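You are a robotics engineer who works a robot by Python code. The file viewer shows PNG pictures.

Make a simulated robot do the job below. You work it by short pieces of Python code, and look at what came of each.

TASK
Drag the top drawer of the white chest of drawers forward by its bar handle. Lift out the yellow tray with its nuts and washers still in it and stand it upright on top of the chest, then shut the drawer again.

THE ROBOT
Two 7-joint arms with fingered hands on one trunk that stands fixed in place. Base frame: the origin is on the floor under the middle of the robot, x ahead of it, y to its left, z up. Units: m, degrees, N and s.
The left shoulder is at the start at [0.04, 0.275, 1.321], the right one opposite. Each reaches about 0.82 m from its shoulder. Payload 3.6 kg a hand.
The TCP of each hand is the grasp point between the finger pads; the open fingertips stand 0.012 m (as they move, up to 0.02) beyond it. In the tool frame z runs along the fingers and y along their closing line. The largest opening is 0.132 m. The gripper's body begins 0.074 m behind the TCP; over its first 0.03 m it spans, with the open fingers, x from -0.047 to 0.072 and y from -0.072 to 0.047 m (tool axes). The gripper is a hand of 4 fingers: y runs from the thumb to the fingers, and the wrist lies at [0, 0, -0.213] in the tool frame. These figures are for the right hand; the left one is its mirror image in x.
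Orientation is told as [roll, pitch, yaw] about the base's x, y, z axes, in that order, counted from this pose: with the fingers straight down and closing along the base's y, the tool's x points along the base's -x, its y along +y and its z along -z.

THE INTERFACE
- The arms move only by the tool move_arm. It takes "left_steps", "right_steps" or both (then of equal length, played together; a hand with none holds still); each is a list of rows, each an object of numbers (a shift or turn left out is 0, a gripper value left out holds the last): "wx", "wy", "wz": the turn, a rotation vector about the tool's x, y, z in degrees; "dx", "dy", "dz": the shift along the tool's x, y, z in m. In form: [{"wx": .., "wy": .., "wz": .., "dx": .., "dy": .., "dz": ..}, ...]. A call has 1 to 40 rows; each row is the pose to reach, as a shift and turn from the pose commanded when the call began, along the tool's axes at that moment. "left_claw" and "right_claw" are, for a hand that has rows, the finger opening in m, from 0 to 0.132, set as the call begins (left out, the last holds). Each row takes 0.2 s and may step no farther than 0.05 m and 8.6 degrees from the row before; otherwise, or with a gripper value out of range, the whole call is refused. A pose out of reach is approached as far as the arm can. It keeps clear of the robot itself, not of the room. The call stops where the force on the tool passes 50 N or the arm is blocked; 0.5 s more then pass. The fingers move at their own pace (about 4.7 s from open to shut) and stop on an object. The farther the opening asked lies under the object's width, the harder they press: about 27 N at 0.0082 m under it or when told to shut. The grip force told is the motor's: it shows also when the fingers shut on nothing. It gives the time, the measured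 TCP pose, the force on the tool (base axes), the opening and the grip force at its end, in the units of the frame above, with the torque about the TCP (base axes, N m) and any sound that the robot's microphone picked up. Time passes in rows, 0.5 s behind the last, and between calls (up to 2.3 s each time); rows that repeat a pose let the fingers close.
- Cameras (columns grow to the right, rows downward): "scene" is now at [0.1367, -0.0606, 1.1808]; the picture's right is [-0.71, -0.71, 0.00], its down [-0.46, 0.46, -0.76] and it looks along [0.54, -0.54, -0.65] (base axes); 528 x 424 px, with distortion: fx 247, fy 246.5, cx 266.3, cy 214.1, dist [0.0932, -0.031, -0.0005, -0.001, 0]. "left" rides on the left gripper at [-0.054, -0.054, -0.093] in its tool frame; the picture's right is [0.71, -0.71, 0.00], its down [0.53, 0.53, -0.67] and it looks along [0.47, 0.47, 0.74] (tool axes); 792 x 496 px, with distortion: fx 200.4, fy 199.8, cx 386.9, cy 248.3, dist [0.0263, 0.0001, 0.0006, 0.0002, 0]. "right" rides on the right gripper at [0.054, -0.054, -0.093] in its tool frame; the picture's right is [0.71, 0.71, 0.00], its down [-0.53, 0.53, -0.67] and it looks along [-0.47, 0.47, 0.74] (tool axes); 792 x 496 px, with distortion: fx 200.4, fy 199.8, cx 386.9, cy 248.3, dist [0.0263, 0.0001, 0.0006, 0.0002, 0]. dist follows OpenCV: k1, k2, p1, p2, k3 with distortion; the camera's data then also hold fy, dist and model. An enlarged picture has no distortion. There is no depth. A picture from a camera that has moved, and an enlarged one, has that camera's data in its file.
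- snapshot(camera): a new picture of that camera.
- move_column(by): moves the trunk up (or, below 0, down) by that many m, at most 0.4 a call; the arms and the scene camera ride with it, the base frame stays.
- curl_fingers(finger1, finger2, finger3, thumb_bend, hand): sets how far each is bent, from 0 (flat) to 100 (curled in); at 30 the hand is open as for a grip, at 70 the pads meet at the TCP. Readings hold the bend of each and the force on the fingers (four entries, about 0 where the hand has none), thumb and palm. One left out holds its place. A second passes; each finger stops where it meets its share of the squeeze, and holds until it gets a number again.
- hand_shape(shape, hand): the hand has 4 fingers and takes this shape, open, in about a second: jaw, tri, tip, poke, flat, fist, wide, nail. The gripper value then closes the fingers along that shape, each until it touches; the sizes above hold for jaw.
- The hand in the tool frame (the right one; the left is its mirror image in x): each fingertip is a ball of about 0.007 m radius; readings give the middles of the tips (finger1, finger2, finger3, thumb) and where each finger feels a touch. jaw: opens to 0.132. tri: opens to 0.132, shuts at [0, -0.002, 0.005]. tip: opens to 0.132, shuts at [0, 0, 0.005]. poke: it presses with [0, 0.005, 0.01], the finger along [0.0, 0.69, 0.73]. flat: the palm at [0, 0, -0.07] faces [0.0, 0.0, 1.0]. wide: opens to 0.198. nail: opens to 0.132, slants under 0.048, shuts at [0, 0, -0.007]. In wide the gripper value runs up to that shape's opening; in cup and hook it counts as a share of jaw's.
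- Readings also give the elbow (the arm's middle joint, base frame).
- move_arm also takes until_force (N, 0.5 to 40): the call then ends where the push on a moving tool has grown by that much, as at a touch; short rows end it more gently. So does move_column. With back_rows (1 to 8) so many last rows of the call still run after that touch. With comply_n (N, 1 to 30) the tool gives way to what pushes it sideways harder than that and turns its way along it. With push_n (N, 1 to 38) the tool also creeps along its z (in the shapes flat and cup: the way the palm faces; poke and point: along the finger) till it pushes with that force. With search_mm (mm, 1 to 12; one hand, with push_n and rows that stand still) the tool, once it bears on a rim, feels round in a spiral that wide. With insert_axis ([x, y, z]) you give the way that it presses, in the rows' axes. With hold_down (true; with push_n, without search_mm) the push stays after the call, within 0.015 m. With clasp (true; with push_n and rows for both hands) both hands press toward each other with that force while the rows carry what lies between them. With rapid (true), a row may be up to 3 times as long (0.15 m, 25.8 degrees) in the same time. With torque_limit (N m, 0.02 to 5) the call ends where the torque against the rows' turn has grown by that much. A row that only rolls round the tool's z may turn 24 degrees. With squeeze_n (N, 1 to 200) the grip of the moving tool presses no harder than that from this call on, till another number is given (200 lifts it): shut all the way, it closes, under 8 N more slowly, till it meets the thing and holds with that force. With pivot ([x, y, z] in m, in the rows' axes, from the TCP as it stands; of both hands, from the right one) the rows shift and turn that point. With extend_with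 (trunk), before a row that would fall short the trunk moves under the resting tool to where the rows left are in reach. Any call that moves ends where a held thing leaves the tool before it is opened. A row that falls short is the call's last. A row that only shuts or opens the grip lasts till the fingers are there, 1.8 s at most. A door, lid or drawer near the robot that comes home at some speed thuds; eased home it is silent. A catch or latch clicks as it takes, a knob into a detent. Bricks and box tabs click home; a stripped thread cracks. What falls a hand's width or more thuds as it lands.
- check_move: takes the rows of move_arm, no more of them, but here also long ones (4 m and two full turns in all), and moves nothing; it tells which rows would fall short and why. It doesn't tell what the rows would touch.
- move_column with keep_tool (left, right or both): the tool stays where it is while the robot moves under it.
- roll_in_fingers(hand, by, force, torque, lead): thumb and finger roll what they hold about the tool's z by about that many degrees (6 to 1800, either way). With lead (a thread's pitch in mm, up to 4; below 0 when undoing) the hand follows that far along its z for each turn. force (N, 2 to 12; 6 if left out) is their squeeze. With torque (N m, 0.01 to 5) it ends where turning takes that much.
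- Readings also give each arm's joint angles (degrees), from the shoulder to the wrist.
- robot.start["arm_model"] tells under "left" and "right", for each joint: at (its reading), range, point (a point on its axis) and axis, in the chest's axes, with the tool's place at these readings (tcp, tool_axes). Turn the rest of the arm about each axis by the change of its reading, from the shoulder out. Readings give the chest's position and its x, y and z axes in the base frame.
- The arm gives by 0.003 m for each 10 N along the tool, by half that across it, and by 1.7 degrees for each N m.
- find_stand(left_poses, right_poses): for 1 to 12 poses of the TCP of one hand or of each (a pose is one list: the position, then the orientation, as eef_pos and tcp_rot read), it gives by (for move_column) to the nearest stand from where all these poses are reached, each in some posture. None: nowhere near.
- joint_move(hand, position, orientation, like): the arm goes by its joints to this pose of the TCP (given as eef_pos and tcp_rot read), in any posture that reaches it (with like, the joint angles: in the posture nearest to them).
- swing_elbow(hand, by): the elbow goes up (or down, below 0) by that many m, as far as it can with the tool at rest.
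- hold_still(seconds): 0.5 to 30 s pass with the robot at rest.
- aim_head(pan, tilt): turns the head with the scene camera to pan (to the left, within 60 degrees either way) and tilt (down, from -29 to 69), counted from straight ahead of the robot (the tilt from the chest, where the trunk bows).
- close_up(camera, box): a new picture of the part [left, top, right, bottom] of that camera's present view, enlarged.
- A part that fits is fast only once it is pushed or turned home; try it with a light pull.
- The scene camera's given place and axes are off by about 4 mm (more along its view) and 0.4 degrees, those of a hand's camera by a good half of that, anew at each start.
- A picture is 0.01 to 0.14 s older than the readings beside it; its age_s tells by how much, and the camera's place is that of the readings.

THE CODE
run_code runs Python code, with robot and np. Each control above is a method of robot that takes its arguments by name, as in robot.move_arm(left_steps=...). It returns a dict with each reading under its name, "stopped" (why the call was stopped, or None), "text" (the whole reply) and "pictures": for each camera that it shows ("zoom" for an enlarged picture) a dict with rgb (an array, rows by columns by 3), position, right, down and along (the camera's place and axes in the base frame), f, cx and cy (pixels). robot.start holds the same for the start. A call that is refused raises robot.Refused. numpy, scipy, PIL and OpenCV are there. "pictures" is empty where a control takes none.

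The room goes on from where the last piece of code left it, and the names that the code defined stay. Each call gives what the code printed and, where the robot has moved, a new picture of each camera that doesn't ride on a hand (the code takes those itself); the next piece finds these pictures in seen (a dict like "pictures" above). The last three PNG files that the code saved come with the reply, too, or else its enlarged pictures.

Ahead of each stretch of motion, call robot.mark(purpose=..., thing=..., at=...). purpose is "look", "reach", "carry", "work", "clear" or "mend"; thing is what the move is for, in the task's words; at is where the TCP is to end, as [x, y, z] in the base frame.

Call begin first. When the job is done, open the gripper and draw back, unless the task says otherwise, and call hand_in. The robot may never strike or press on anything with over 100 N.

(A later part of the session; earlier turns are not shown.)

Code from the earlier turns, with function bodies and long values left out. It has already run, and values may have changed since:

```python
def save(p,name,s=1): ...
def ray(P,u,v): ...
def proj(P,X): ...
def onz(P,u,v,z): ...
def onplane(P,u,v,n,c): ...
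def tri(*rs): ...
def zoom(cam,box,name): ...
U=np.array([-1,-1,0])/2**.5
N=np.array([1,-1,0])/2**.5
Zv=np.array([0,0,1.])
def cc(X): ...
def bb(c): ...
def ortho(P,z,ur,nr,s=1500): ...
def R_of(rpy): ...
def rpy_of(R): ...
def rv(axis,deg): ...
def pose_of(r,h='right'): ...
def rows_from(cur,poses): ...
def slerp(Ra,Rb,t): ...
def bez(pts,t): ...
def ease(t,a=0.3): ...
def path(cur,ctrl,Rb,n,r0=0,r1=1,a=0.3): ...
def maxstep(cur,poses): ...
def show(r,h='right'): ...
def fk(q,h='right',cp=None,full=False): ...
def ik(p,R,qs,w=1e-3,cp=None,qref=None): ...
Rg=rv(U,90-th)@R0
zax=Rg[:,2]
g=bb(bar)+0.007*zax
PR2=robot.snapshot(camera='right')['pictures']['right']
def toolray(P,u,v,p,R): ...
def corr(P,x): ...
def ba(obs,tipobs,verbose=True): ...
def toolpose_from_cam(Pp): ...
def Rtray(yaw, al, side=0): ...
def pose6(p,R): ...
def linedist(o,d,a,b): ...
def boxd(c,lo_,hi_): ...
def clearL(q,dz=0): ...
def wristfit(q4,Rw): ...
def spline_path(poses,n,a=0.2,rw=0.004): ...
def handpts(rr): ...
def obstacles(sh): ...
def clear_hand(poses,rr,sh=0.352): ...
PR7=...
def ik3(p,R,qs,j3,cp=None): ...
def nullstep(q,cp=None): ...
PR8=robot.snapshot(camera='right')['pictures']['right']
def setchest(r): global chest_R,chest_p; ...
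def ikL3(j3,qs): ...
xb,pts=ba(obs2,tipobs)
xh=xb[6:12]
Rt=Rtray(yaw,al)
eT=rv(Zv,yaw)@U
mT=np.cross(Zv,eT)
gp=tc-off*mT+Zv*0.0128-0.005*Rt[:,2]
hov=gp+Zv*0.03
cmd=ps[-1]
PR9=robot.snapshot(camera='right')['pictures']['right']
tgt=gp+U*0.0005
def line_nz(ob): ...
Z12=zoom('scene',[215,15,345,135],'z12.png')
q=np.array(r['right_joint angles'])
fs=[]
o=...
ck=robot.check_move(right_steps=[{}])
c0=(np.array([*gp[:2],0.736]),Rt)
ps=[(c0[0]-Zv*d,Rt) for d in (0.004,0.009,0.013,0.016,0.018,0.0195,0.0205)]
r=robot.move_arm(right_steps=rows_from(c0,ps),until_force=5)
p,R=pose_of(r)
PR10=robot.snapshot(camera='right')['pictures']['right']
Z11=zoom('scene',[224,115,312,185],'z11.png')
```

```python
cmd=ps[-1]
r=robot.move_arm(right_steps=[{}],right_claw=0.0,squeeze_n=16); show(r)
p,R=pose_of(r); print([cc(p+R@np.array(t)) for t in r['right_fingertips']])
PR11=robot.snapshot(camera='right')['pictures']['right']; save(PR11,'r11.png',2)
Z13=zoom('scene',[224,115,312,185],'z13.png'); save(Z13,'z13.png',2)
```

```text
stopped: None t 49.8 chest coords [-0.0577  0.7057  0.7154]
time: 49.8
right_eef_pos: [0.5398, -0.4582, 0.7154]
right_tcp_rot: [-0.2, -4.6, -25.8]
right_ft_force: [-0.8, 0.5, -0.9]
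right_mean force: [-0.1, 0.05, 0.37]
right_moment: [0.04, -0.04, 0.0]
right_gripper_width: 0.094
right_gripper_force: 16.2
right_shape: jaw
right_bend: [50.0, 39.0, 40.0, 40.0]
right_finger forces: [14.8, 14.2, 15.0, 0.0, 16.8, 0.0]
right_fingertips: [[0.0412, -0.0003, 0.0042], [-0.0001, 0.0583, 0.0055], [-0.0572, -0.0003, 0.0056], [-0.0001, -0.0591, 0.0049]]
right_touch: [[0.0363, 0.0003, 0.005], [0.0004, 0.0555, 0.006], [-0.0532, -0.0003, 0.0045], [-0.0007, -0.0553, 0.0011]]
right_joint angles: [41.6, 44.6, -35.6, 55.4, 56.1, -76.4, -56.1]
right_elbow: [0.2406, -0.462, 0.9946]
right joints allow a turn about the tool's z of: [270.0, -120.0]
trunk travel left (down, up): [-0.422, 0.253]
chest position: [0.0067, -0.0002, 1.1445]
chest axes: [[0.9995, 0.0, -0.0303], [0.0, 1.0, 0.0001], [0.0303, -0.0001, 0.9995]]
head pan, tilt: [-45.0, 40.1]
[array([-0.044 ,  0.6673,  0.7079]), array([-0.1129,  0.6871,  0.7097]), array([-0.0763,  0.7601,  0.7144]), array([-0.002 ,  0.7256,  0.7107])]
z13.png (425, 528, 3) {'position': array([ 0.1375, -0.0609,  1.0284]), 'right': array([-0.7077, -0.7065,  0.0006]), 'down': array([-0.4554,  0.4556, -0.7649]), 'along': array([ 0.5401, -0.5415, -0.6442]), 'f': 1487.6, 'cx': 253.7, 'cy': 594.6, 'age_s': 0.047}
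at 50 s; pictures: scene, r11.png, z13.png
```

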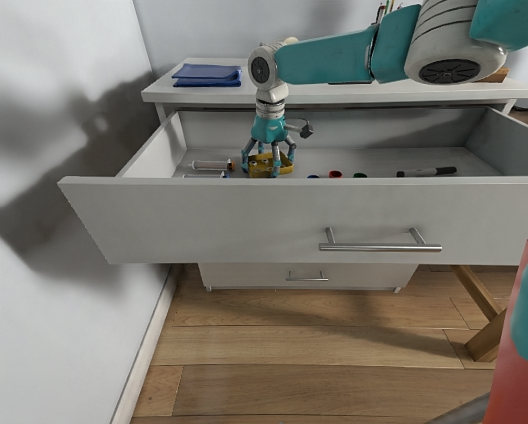

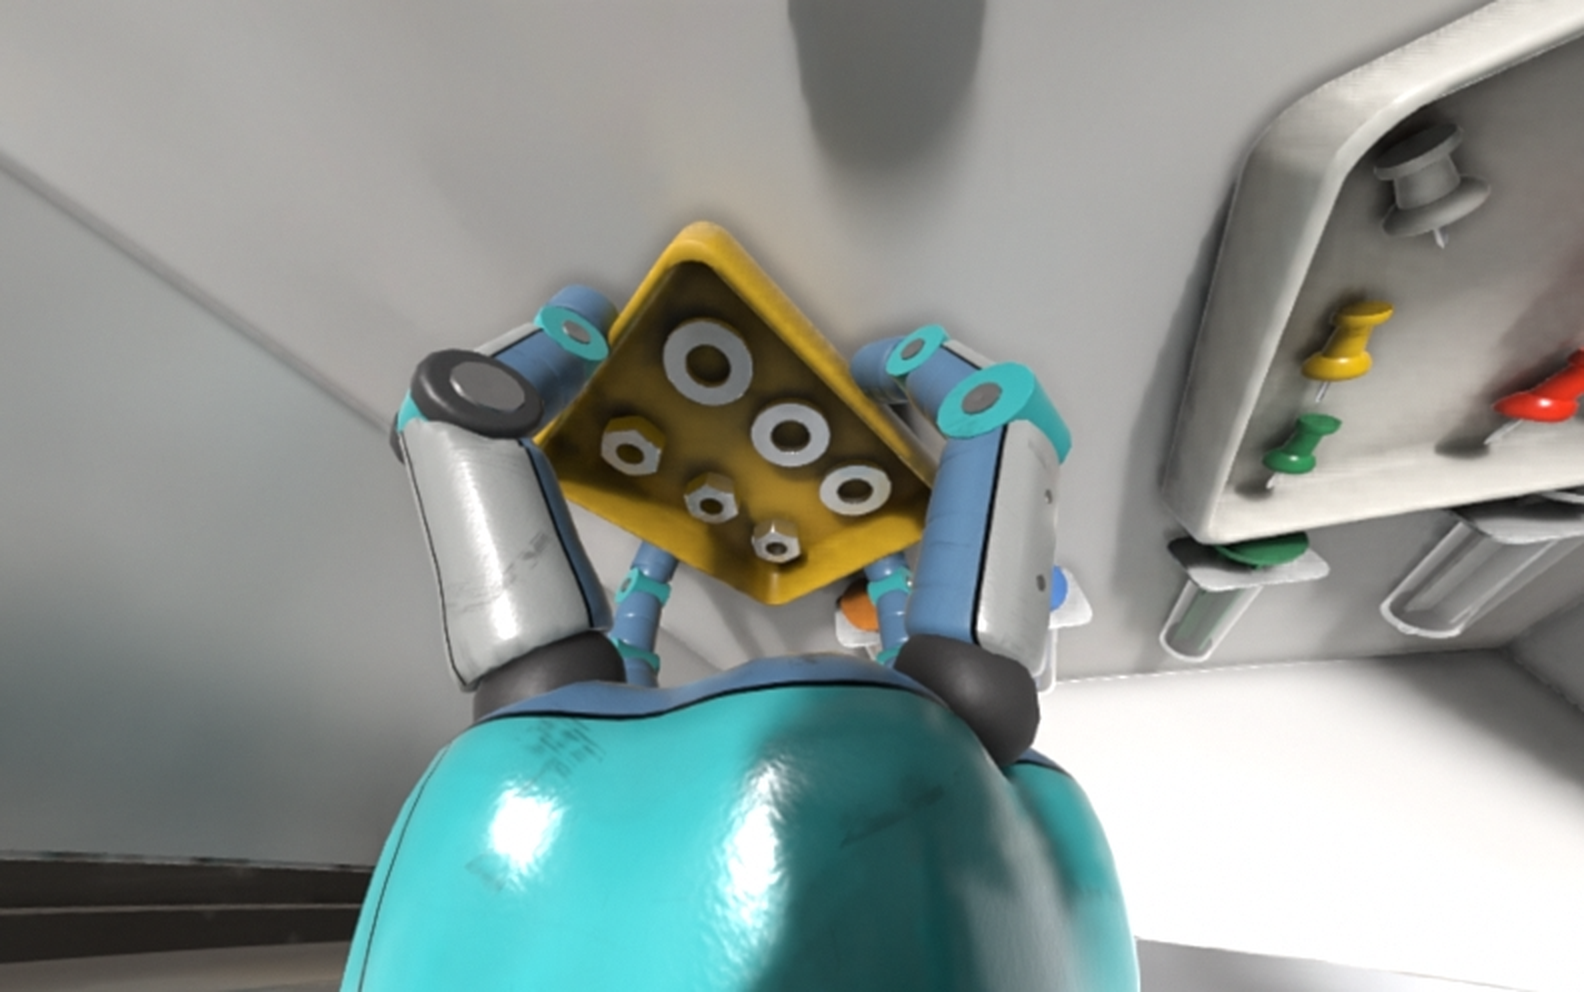

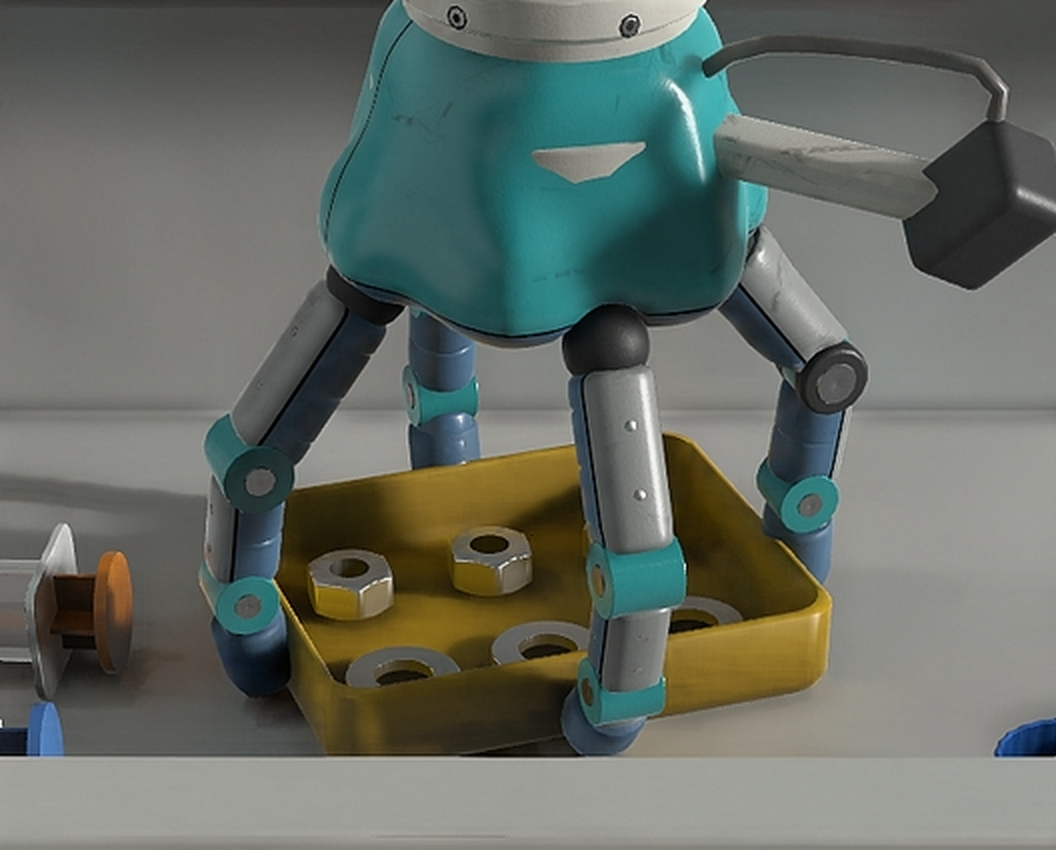

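```python
cur=(bb([-0.0575,0.7062,0.7156]),Rt)
Rp=Rtray(3,5.5); pl=bb([0.015,0.821,0.877]); hovp=pl+Zv*0.016
way=[cur,(cur[0]+Zv*0.035,Rt),(bb([-0.052,0.668,0.775]),Rt),(bb([-0.04,0.655,0.85]),slerp(Rt,Rp,0.3)),(bb([-0.025,0.668,0.92]),slerp(Rt,Rp,0.6)),(bb([0.0,0.75,0.925]),slerp(Rt,Rp,0.9)),(bb([0.015,0.818,0.915]),Rp),(hovp,Rp)]
ps=spline_path(way,30,a=0.25,rw=0.001); print(maxstep(cur,ps),clear_hand(ps,0.06))
corn=np.array([Rt.T@(cur[0]+0.008*mT+a*eT+b*mT+Zv*c-cur[0]) for a in (-.055,0,.055) for b in (-.044,0,.044) for c in (-0.017,0.002)])
print('tray to top',[round(min(boxd(cc(p+R@c),*obstacles(0.352)['top']) for c in corn),3) for p,R in ps])
ck=robot.check_move(right_steps=rows_from(cur,ps+[(pl,Rp)]))['text']; print(ck)
q=np.array(r['right_joint angles'])
for i,(p,R) in enumerate(ps+[(pl,Rp)]):
    q,e=ik(p,R,q)
    if i%5==0: print(i,q.round(),cc(fk(q,full=True)[2][3]).round(3))
if ck.startswith('every row') and min(min(boxd(cc(p+R@c),*obstacles(0.352)['top']) for c in corn) for p,R in ps[:24])>0.025:
    robot.mark(purpose='carry',thing='yellow tray, onto the top of the chest',at=[float(x) for x in pl])
    r=robot.move_arm(right_steps=rows_from(cur,ps)); show(r); cmd=ps[-1]; print(r['left_elbow'])
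    PR12=robot.snapshot(camera='right')['pictures']['right']; save(PR12,'r12.png',2)
    Z14=zoom('scene',[225,30,345,125],'z14.png'); save(Z14,'z14.png',2)
```

```text
(np.float64(0.016631316506748716), np.float64(1.292740934623542)) {'top': (0.013, 29), 'front': (0.145, 10), 'bar': (0.211, 9), 'floor': (-0.001, 0)}
tray to top [np.float64(0.121), np.float64(0.118), np.float64(0.112), np.float64(0.105), np.float64(0.095), np.float64(0.084), np.float64(0.073), np.float64(0.062), np.float64(0.052), np.float64(0.044), np.float64(0.038), np.float64(0.038), np.float64(0.039), np.float64(0.038), np.float64(0.036), np.float64(0.037), np.float64(0.038), np.float64(0.04), np.float64(0.043), np.float64(0.044), np.float64(0.043), np.float64(0.042), np.float64(0.04), np.float64(0.037), np.float64(0.033), np.float64(0.028), np.float64(0.023), np.float64(0.018), np.float64(0.014), np.float64(0.013)]
every row is in reach
right fingertips at the last pose, as now bent (base frame): [[0.54, -0.565, 0.868], [0.61, -0.548, 0.871], [0.612, -0.63, 0.878], [0.53, -0.636, 0.872]]
0 [ 42.  44. -36.  55.  57. -76. -57.] [0.154 0.498 0.994]
5 [ 41.  49. -35.  65.  58. -82. -52.] [0.176 0.504 1.004]
10 [ 39.  58. -33.  85.  63. -90. -38.] [0.219 0.513 1.032]
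15 [ 42.  63. -27.  88.  68. -99. -33.] [0.23  0.522 1.064]
20 [ 49.  63. -28.  69.  66. -98. -44.] [0.208 0.531 1.086]
25 [ 61.  58. -38.  40.  66. -89. -59.] [0.154 0.538 1.11 ]
30 [ 63.  54. -38.  29.  64. -85. -64.] [0.132 0.536 1.103]
stopped: None t 56.3 chest coords [0.0164 0.8219 0.8936]
time: 56.3
right_eef_pos: [0.5696, -0.5928, 0.8936]
right_tcp_rot: [0.0, -5.7, -42.1]
right_ft_force: [-0.2, 0.5, -0.7]
right_moment: [0.04, 0.03, 0.01]
right_gripper_width: 0.0933
right_gripper_force: 16.2
right_shape: jaw
right_bend: [50.0, 39.0, 40.0, 40.0]
right_finger forces: [14.7, 14.6, 15.1, 0.0, 16.8, 0.0]
right_fingertips: [[0.0412, -0.0003, 0.0042], [0.0002, 0.0578, 0.0062], [-0.0572, -0.0003, 0.0056], [-0.0001, -0.0591, 0.0049]]
right_touch: [[0.0371, -0.0002, 0.0046], [-0.0002, 0.0549, 0.0058], [-0.0532, 0.0001, 0.0051], [0.0, -0.0556, 0.0009]]
right_joint angles: [61.3, 53.9, -30.5, 33.1, 58.2, -88.5, -63.4]
right_elbow: [0.2832, -0.4799, 1.1068]
right joints allow a turn about the tool's z of: [240.0, -110.0]
trunk travel left (down, up): [-0.422, 0.253]
chest position: [0.0068, -0.0002, 1.1445]
chest axes: [[0.9995, 0.0, -0.0304], [0.0, 1.0, 0.0001], [0.0304, -0.0001, 0.9995]]
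head pan, tilt: [-45.0, 40.1]
[0.2236, 0.1514, 1.406]
z14.png (425, 528, 3) {'position': array([ 0.1376, -0.0609,  1.0284]), 'right': array([-0.7077, -0.7065,  0.0006]), 'down': array([-0.4555,  0.4556, -0.7648]), 'along': array([ 0.5401, -0.5415, -0.6443]), 'f': 1105.7, 'cx': 181.9, 'cy': 805.0, 'age_s': 0.045}
at 56 s; pictures: scene, r12.png, z14.png
```

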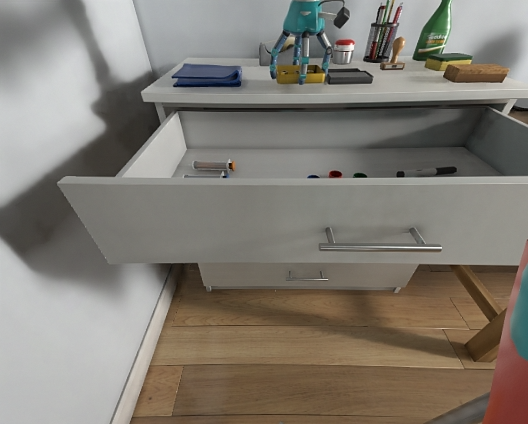

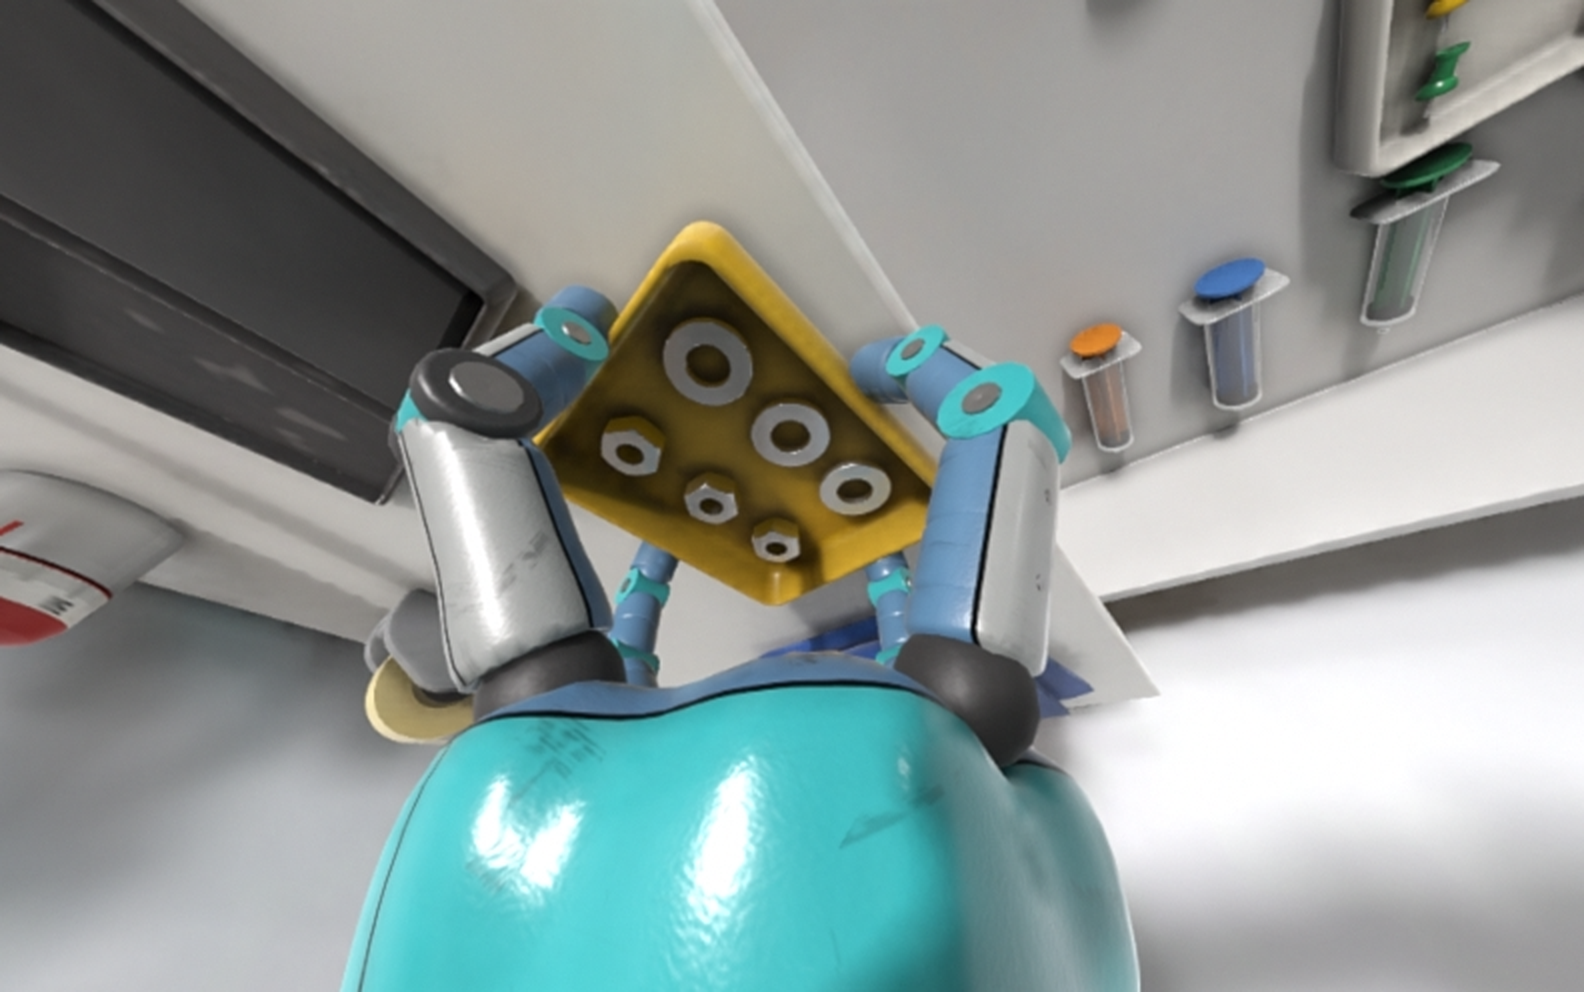

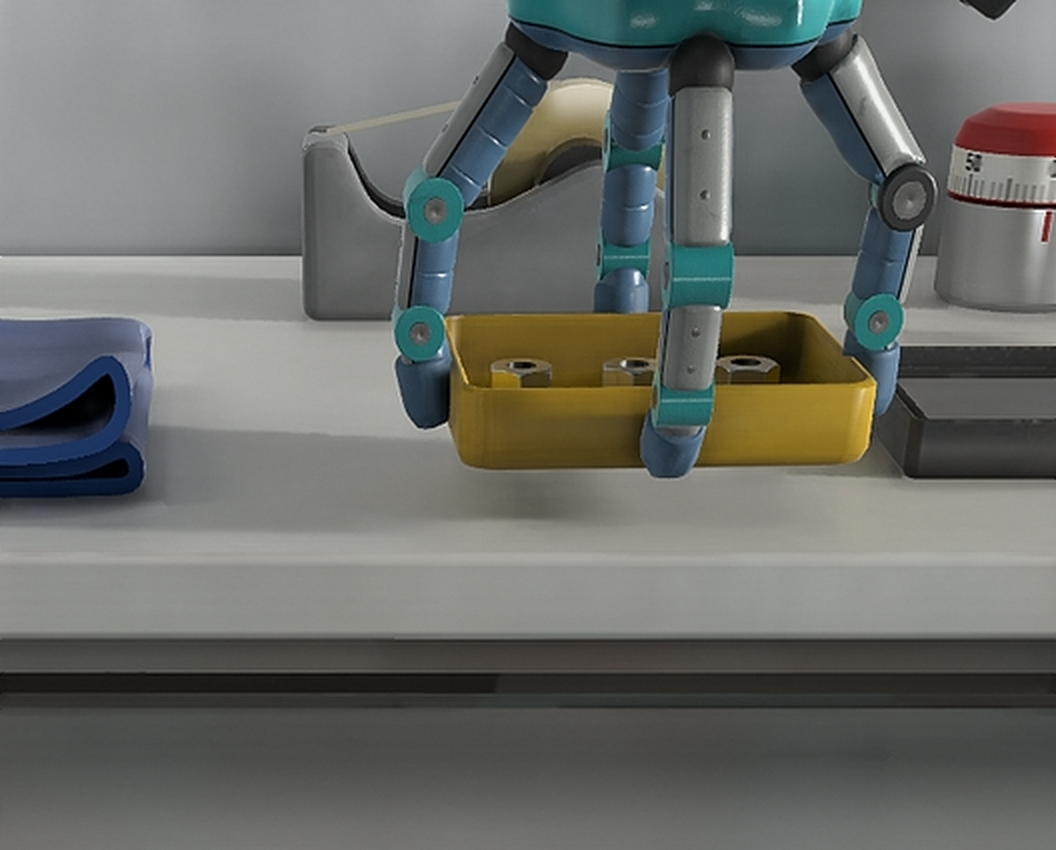

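```python
PR12c=corr(PR12,xh)
for px in [(688,0),(715,0),(915,322)]: print('edge',cc(onz(PR12c,px[0]/2,px[1]/2,0.859)))
ps=[(cmd[0]-Zv*d,Rp) for d in (0.004,0.008,0.011,0.0135,0.015,0.0165,0.018,0.0195,0.021,0.0225)]
r=robot.move_arm(right_steps=rows_from(cmd,ps),until_force=4); show(r)
Z15=zoom('scene',[255,40,343,110],'z15.png'); save(Z15,'z15.png',2)
```

```text
edge [0.0946 0.7722 0.859 ]
edge [0.0911 0.7683 0.859 ]
edge [0.0117 0.7685 0.859 ]
stopped: stopped in row 9 (right hand): the force on the tool changed by as much as was asked; the commanded pose now lies on the row's line, as far along as the tool got t 58.6 chest coords [0.0153 0.8211 0.8769]
time: 58.6
right_eef_pos: [0.5698, -0.5914, 0.8769]
right_tcp_rot: [-0.1, -5.5, -42.0]
right_ft_force: [-0.4, -0.5, 2.0]
right_moment: [0.06, 0.08, -0.05]
right_gripper_width: 0.0933
right_gripper_force: 16.0
right_shape: jaw
right_bend: [50.0, 39.0, 40.0, 40.0]
right_finger forces: [16.0, 14.7, 15.1, 0.1, 16.8, 0.1]
right_fingertips: [[0.0412, -0.0003, 0.0042], [0.0002, 0.0578, 0.0062], [-0.0572, -0.0003, 0.0056], [-0.0001, -0.0591, 0.0049]]
right_touch: [[0.0367, 0.0, 0.0057], [-0.0005, 0.0549, 0.0061], [-0.0529, -0.0006, 0.0049], [-0.0002, -0.0552, 0.0018]]
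right_joint angles: [60.9, 52.5, -30.5, 30.6, 57.9, -86.5, -64.4]
right_elbow: [0.2814, -0.4721, 1.0957]
right joints allow a turn about the tool's z of: [240.0, -110.0]
trunk travel left (down, up): [-0.423, 0.253]
chest position: [0.0067, -0.0001, 1.1445]
chest axes: [[0.9995, 0.0, -0.0303], [0.0, 1.0, 0.0], [0.0303, 0.0, 0.9995]]
head pan, tilt: [-45.0, 40.1]
stopped in row 9 (right hand): the force on the tool changed by as much as was asked; the commanded pose now lies on the row's line, as far along as the tool got
z15.png (425, 528, 3) {'position': array([ 0.1375, -0.0608,  1.0284]), 'right': array([-0.7077, -0.7065,  0.0006]), 'down': array([-0.4554,  0.4555, -0.7649]), 'along': array([ 0.5402, -0.5416, -0.6441]), 'f': 1512.9, 'cx': 67.8, 'cy': 1039.5, 'age_s': 0.05}
at 59 s; pictures: scene, z15.png
```

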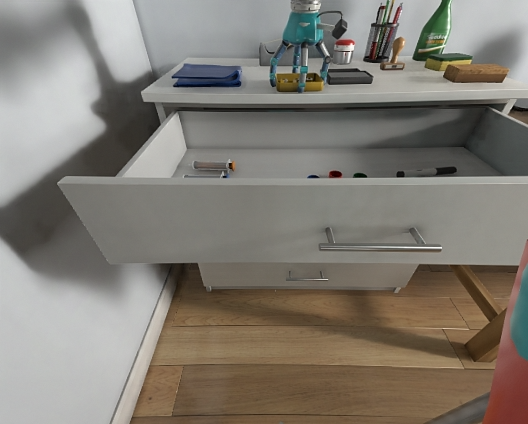

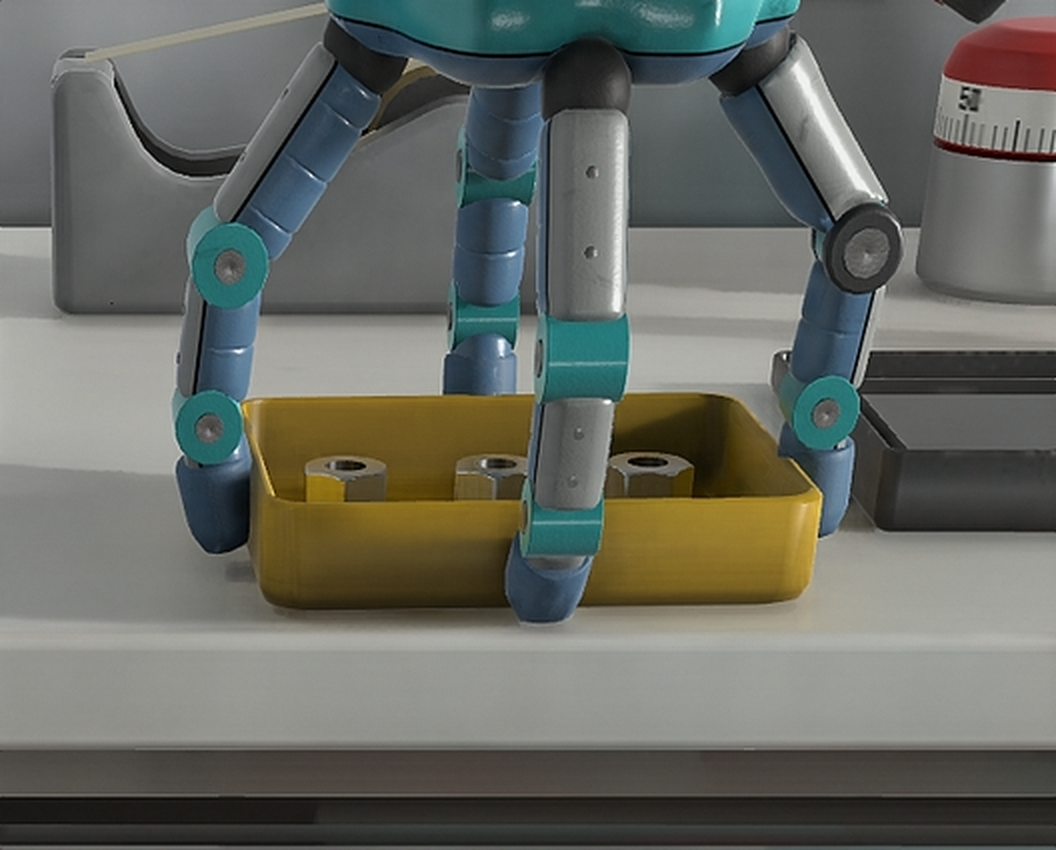

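```python
mid=bb([0.06,0.60,0.945])
robot.mark(purpose='clear',thing='yellow tray',at=[float(x) for x in mid])
r=robot.move_arm(right_steps=[{}],right_claw=0.122,squeeze_n=200); show(r)
tips=np.array(r['right_fingertips'])
if np.linalg.norm(tips[1:,:2],axis=1).min()>0.064 and np.linalg.norm(tips[0,:2])>0.05:
    cur=(bb([0.015,0.821,0.877]),Rp)
    Rm=slerp(Rg,Rp,0.6)
    way=[cur,(cur[0]+Zv*0.04,Rp),(bb([0.015,0.818,0.945]),Rp),(bb([0.03,0.74,0.955]),slerp(Rp,Rm,0.3)),(mid,Rm)]
    ps=spline_path(way,16,a=0.3,rw=0.002); print(maxstep(cur,ps),clear_hand(ps[2:],0.068))
    print([cc(p).round(3) for p,R in ps[:6]])
    r=robot.move_arm(right_steps=rows_from(cur,ps)); show(r); cmd=ps[-1]
    PR13=robot.snapshot(camera='right')['pictures']['right']; save(PR13,'r13.png',2)
```

```text
stopped: None t 60.0 chest coords [0.0159 0.8209 0.8754]
time: 60.0
right_eef_pos: [0.5692, -0.5917, 0.8754]
right_tcp_rot: [0.0, -5.6, -42.1]
right_ft_force: [0.4, 0.2, 0.4]
right_mean force: [0.26, -0.34, 1.43]
right_moment: [0.0, -0.01, -0.01]
right_gripper_width: 0.1236
right_gripper_force: 0.0
right_shape: jaw
right_bend: [32.0, 33.0, 33.0, 33.0]
right_finger forces: [0.0, 0.0, 0.0, 0.0, 0.0, 0.1]
right_fingertips: [[0.0695, -0.0005, 0.005], [-0.0008, 0.0688, 0.0061], [-0.0678, -0.0008, 0.005], [0.0005, -0.068, 0.0053]]
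right_joint angles: [60.7, 52.6, -30.5, 30.8, 57.9, -86.5, -64.3]
right_elbow: [0.2824, -0.4747, 1.0971]
right joints allow a turn about the tool's z of: [240.0, -110.0]
trunk travel left (down, up): [-0.423, 0.253]
chest position: [0.0067, -0.0002, 1.1445]
chest axes: [[0.9995, 0.0, -0.0303], [0.0, 1.0, 0.0001], [0.0303, -0.0001, 0.9995]]
head pan, tilt: [-45.0, 40.1]
(np.float64(0.024739133197006442), np.float64(3.4369344158163315)) {'top': (0.022, 0), 'front': (0.115, 13), 'bar': (0.207, 13), 'floor': (0.181, 0)}
[array([0.015, 0.821, 0.88 ]), array([0.015, 0.821, 0.888]), array([0.015, 0.821, 0.901]), array([0.015, 0.818, 0.919]), array([0.018, 0.805, 0.938]), array([0.022, 0.782, 0.946])]
stopped: None t 63.7 chest coords [0.0599 0.6011 0.9425]
time: 63.7
right_eef_pos: [0.3827, -0.4674, 0.9425]
right_tcp_rot: [-16.0, -26.3, -23.3]
right_ft_force: [0.3, 0.2, 0.3]
right_moment: [-0.01, -0.04, 0.0]
right_gripper_width: 0.1229
right_gripper_force: 0.0
right_shape: jaw
right_bend: [33.0, 33.0, 33.0, 33.0]
right_finger forces: [0.0, 0.0, 0.0, 0.0, 0.0, 0.1]
right_fingertips: [[0.0682, 0.0001, 0.0046], [-0.0008, 0.0688, 0.0061], [-0.0678, -0.0008, 0.005], [0.0005, -0.068, 0.0053]]
right_joint angles: [24.5, 81.5, -22.0, 131.0, 55.1, -102.3, -16.2]
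right_elbow: [0.1201, -0.5818, 1.1114]
right joints allow a turn about the tool's z of: [200.0, -160.0]
trunk travel left (down, up): [-0.423, 0.253]
chest position: [0.0066, -0.0003, 1.1443]
chest axes: [[0.9995, 0.0, -0.0303], [0.0, 1.0, 0.0002], [0.0303, -0.0002, 0.9995]]
head pan, tilt: [-45.0, 40.1]
at 64 s; pictures: scene, r13.png
```

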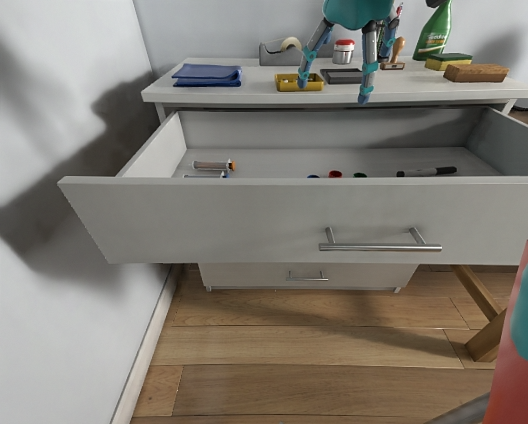

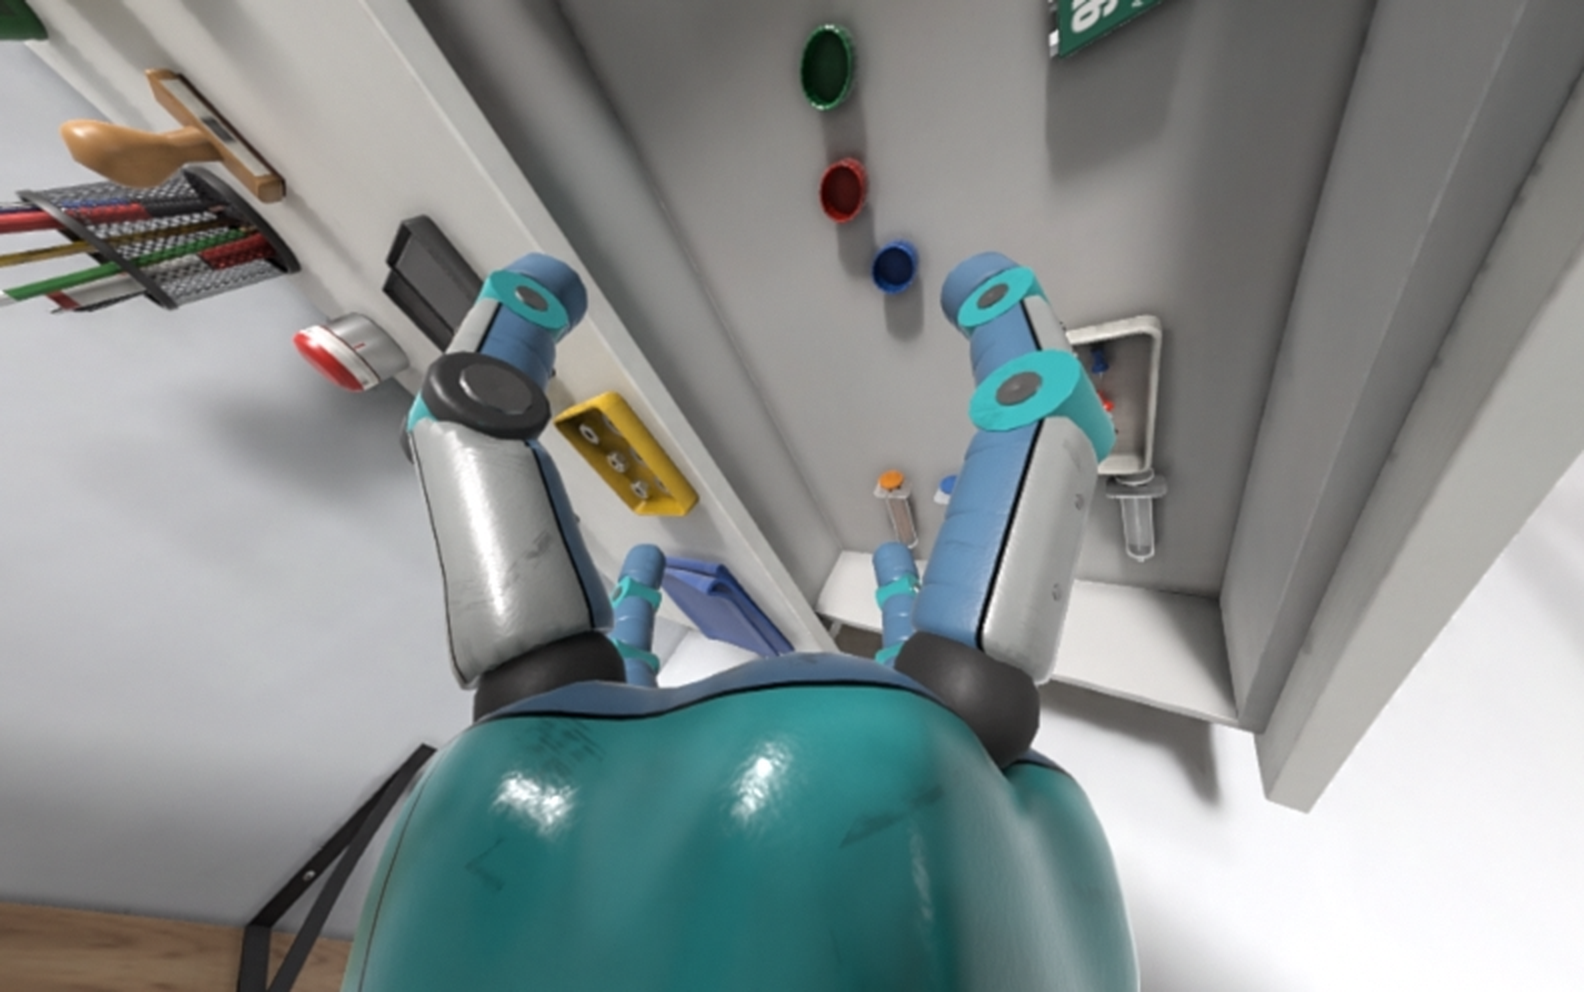

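```python
setchest(r); qL3=np.array(r['left_joint angles']); print(qL3,clearL(qL3))
for qt in ([150,4,-105,48,-27,101,-32],[152,4,-100,50,-27,101,-32],[150,2,-100,52,-27,101,-32],[152,5,-95,55,-27,101,-32]):
    qt=np.array(qt,float); pL2,RL2=fk(qt,'left'); q=qt.copy(); out=[]
    for dj in (0,15,30,45,60):
        q=ikL3(qt[2]+dj,q); out.append(float(min(clearL(q)[0])))
    print(qt,cc(pL2).round(3),out)
    print(robot.check_move(left_steps=rows_from(pose_of(r,'left'),[(pL2,RL2)]))['text'].split('\n')[0])
```

```text
[ 146.3   14.  -105.4   60.5  -26.9  101.1  -31.5] ([np.float64(0.027), np.float64(0.055), np.float64(0.08), np.float64(0.084)], array([-0.202,  0.281,  1.212]), array([-0.266,  0.049,  1.404]))
[ 150.    4. -105.   48.  -27.  101.  -32.] [-0.151  0.318  1.221] [0.049, 0.039, 0.027, 0.011, -0.003]
left hand would fall short: row 1 (row 1: the arm would meet the robot's body; short by 0.027 m and 3.0 degrees; no clear posture reaches the last pose from here; it does with the tool turned by [-15.0, 2.0, 0.0] degrees about the base axes; with extend_with the robot looks for a place from which the rows are in reach)
[ 152.    4. -100.   50.  -27.  101.  -32.] [-0.116  0.305  1.228] [0.05, 0.044, 0.034, 0.022, 0.011]
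left hand would fall short: row 1 (row 1: the arm would meet the robot's body; short by 0.034 m and 4.0 degrees; no clear posture reaches the last pose from here; it does with the tool turned by [-15.0, 3.0, 0.0] degrees about the base axes; with extend_with the robot looks for a place from which the rows are in reach)
[ 150.    2. -100.   52.  -27.  101.  -32.] [-0.113  0.3    1.197] [0.049, 0.043, 0.031, 0.009, 0.006]
left hand would fall short: row 1 (row 1: the arm would meet the robot's body; short by 0.049 m and 5.0 degrees; no clear posture reaches the last pose from here; it does with the tool turned by [-15.0, 3.0, 1.0] degrees about the base axes; with extend_with the robot looks for a place from which the rows are in reach)
[152.   5. -95.  55. -27. 101. -32.] [-0.091  0.282  1.221] [0.05, 0.043, 0.032, 0.016, 0.012]
left hand would fall short: row 1 (row 1: the arm would meet the robot's body; short by 0.031 m and 4.0 degrees; no clear posture reaches the last pose from here; it does with the tool turned by [-14.0, 4.0, 1.0] degrees about the base axes; with extend_with the robot looks for a place from which the rows are in reach)
at 64 s; pictures: scene
```

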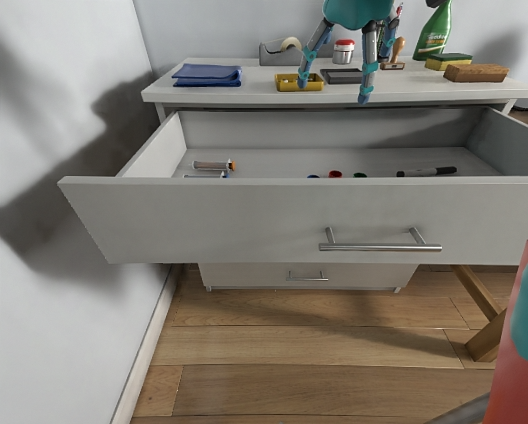

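```python
for qt in ([160,18,-112,62,-20,101,-32],[164,20,-115,68,-18,101,-32],[165,22,-115,70,-18,101,-32],[165,18,-112,70,-18,101,-32]):
    qt=np.array(qt,float); pL2,RL2=fk(qt,'left'); q=qt.copy(); out=[]
    for dj in (0,10,20,30,40):
        q=ikL3(qt[2]+dj,q); out.append((int(q[0]),int(q[1]),float(min(clearL(q)[0]))))
    print(qt,cc(pL2).round(3),out,'path',np.min([clearL(qL3+(qt-qL3)*s)[0] for s in np.linspace(0,1,6)],0))
    print(robot.check_move(left_steps=rows_from(pose_of(r,'left'),[(pL2,RL2)]))['text'].split('\n')[0])
```

```text
[ 160.   18. -112.   62.  -20.  101.  -32.] [-0.186  0.254  1.288] [(160, 18, 0.047), (154, 19, 0.038), (149, 20, 0.027), (144, 20, 0.017), (139, 18, 0.008)] path [0.027 0.055 0.08  0.08 ]
every row is in reach
[ 164.   20. -115.   68.  -18.  101.  -32.] [-0.188  0.228  1.288] [(164, 20, 0.051), (158, 22, 0.04), (152, 23, 0.03), (146, 23, 0.019), (141, 22, 0.008)] path [0.027 0.055 0.08  0.067]
every row is in reach
[ 165.   22. -115.   70.  -18.  101.  -32.] [-0.191  0.218  1.294] [(165, 22, 0.05), (159, 24, 0.039), (153, 25, 0.029), (147, 25, 0.018), (141, 24, 0.007)] path [0.027 0.055 0.08  0.061]
every row is in reach
[ 165.   18. -112.   70.  -18.  101.  -32.] [-0.162  0.221  1.274] [(165, 18, 0.053), (159, 19, 0.045), (152, 20, 0.034), (146, 20, 0.023), (140, 18, 0.012)] path [0.027 0.055 0.08  0.082]
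every row is in reach
at 64 s; pictures: scene
```

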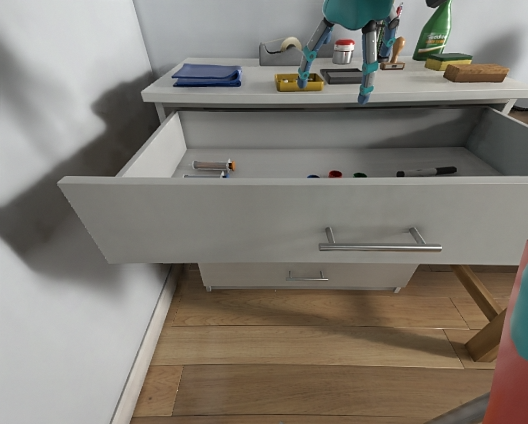

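```python
qt=np.array([162,17,-110,64,-20,96,-32.]); pL2,RL2=fk(qt,'left'); print(clearL(qt))
robot.mark(purpose='clear',thing='left arm, off the wall cabinet so the trunk can rise',at=[float(x) for x in pL2])
r=robot.joint_move(hand='left',position=[float(x) for x in pL2],orientation=[float(x) for x in rpy_of(RL2)],like=[float(x) for x in qt])
cl=clearL(np.array(r['left_joint angles'])); print(r['stopped'],r['left_joint angles'],cl)
g_open=g-0.3505*N
if min(cl[0])>0.035:
    robot.mark(purpose='reach',thing='bar handle of the top drawer',at=[float(x) for x in g_open])
    r=robot.move_column(by=0.15,keep_tool='right'); show(r); setchest(r)
    print(r['left_joint angles'],clearL(np.array(r['left_joint angles'])),cc(r['right_elbow']))
```

```text
([np.float64(0.052), np.float64(0.125), np.float64(0.15), np.float64(0.109)], array([-0.158,  0.263,  1.282]), array([-0.215, -0.007,  1.451]))
None [160.1, 17.8, -106.0, 64.2, -23.4, 97.0, -29.5] ([np.float64(0.049), np.float64(0.117), np.float64(0.142), np.float64(0.109)], array([-0.156,  0.261,  1.283]), array([-0.224, -0.004,  1.449]))
stopped: None t 67.8 chest coords [0.0594 0.5998 0.9431]
time: 67.8
right_eef_pos: [0.3821, -0.4661, 0.9431]
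right_tcp_rot: [-16.2, -26.8, -23.3]
right_ft_force: [0.4, 0.0, -0.2]
right_moment: [-0.03, -0.01, -0.03]
right_gripper_width: 0.1229
right_gripper_force: 0.2
right_shape: jaw
right_bend: [33.0, 33.0, 33.0, 33.0]
right_finger forces: [0.0, 0.0, 0.0, 0.0, 0.0, 0.0]
right_fingertips: [[0.0682, 0.0001, 0.0046], [-0.0008, 0.0688, 0.0061], [-0.0678, -0.0008, 0.005], [0.0005, -0.068, 0.0053]]
right_joint angles: [16.0, 68.5, -38.0, 119.8, 31.4, -89.7, -14.6]
right_elbow: [0.106, -0.5616, 1.1792]
trunk travel left (down, up): [-0.573, 0.103]
chest position: [0.0021, 0.0, 1.2964]
chest axes: [[1.0, 0.0, -0.0033], [0.0, 1.0, 0.0], [0.0033, 0.0, 1.0]]
head pan, tilt: [-45.0, 40.1]
[140.5, 17.4, -74.1, 63.5, -50.2, 109.2, -13.7] ([np.float64(0.066), np.float64(0.147), np.float64(0.172), np.float64(0.155)], array([-0.158,  0.261,  1.434]), array([-0.283,  0.038,  1.558])) [0.3222 0.4721 1.1792]
at 68 s; pictures: scene
```

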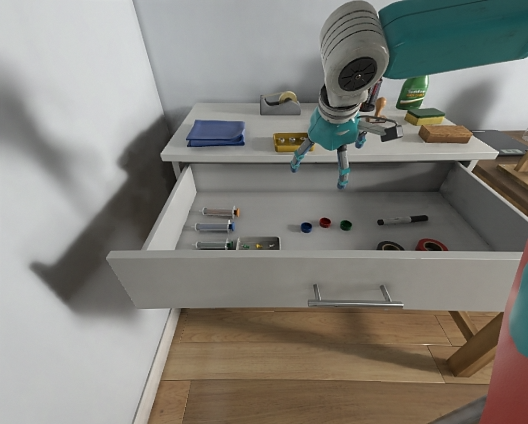

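```python
cur=pose_of(r)
bar_o=bb([0.099,0.3895,0.751]); ct=bar_o-0.0155*zax; prec=ct-0.014*N
way=[cur,(bb([0.07,0.52,0.935]),slerp(Rg,cur[1],0.6)),(bb([0.085,0.42,0.925]),slerp(Rg,cur[1],0.2)),(bb([0.097,0.345,0.87]),Rg),(bb([0.099,0.335,0.78]),Rg),(prec-0.018*N,Rg),(prec,Rg)]
ps=spline_path(way,23,a=0.25,rw=0.002); print(maxstep(cur,ps))
rr=np.maximum(0.010,0.069-0.0027*np.arange(1,24)); ch=clear_hand(ps,rr); print(ch)
ck=robot.check_move(right_steps=rows_from(cur,ps+[(prec+N*d,Rg) for d in (0.1,0.2,0.3,0.385)]))['text']; print(ck)
if ck.startswith('every row') and ch['front'][0]>0.02:
    robot.mark(purpose='reach',thing='bar handle of the top drawer',at=[float(x) for x in ct])
    r=robot.move_arm(right_steps=rows_from(cur,ps),right_claw=0.006); show(r); cmd=ps[-1]
    PR14=robot.snapshot(camera='right')['pictures']['right']; save(PR14,'r14.png',2)
    print(proj(corr(PR14,xh),[pts['br']-N*0.3527,pts['bl']-N*0.3527])*2)
```

```text
(np.float64(0.0234826953891297), np.float64(4.296145178414498))
{'top': (0.144, 0), 'front': (0.046, 10), 'bar': (0.009, 22), 'floor': (0.09, 22)}
every row is in reach
right fingertips at the last pose, as now bent (base frame): [[0.413, -0.622, 0.712], [0.482, -0.554, 0.711], [0.507, -0.579, 0.801], [0.439, -0.648, 0.801]]
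stopped: None t 72.6 chest coords [0.1013 0.3603 0.7603]
time: 72.6
right_eef_pos: [0.1831, -0.3264, 0.7603]
right_tcp_rot: [-59.9, -40.9, 24.0]
right_ft_force: [0.6, 0.8, 0.6]
right_moment: [0.0, 0.02, -0.01]
right_gripper_width: 0.0051
right_gripper_force: 0.1
right_shape: jaw
right_bend: [68.0, 68.0, 68.0, 69.0]
right_finger forces: [0.0, 0.0, 0.0, 0.0, 0.0, 0.0]
right_fingertips: [[0.0093, -0.0002, 0.005], [0.0, 0.0096, 0.005], [-0.0101, 0.0001, 0.0048], [0.0001, -0.0099, 0.0053]]
right_joint angles: [-16.7, 25.8, -62.5, 89.7, -65.3, -92.4, -10.1]
right_elbow: [-0.0614, -0.391, 1.0165]
right joints allow a turn about the tool's z of: [180.0, -180.0]
trunk travel left (down, up): [-0.573, 0.103]
chest position: [0.0016, -0.0001, 1.2962]
chest axes: [[1.0, 0.0, -0.003], [0.0, 1.0, 0.0001], [0.003, -0.0001, 1.0]]
head pan, tilt: [-45.0, 40.1]
[[743.5652  84.7111]
 [762.2116 566.8449]]
at 73 s; pictures: scene, r14.png
```

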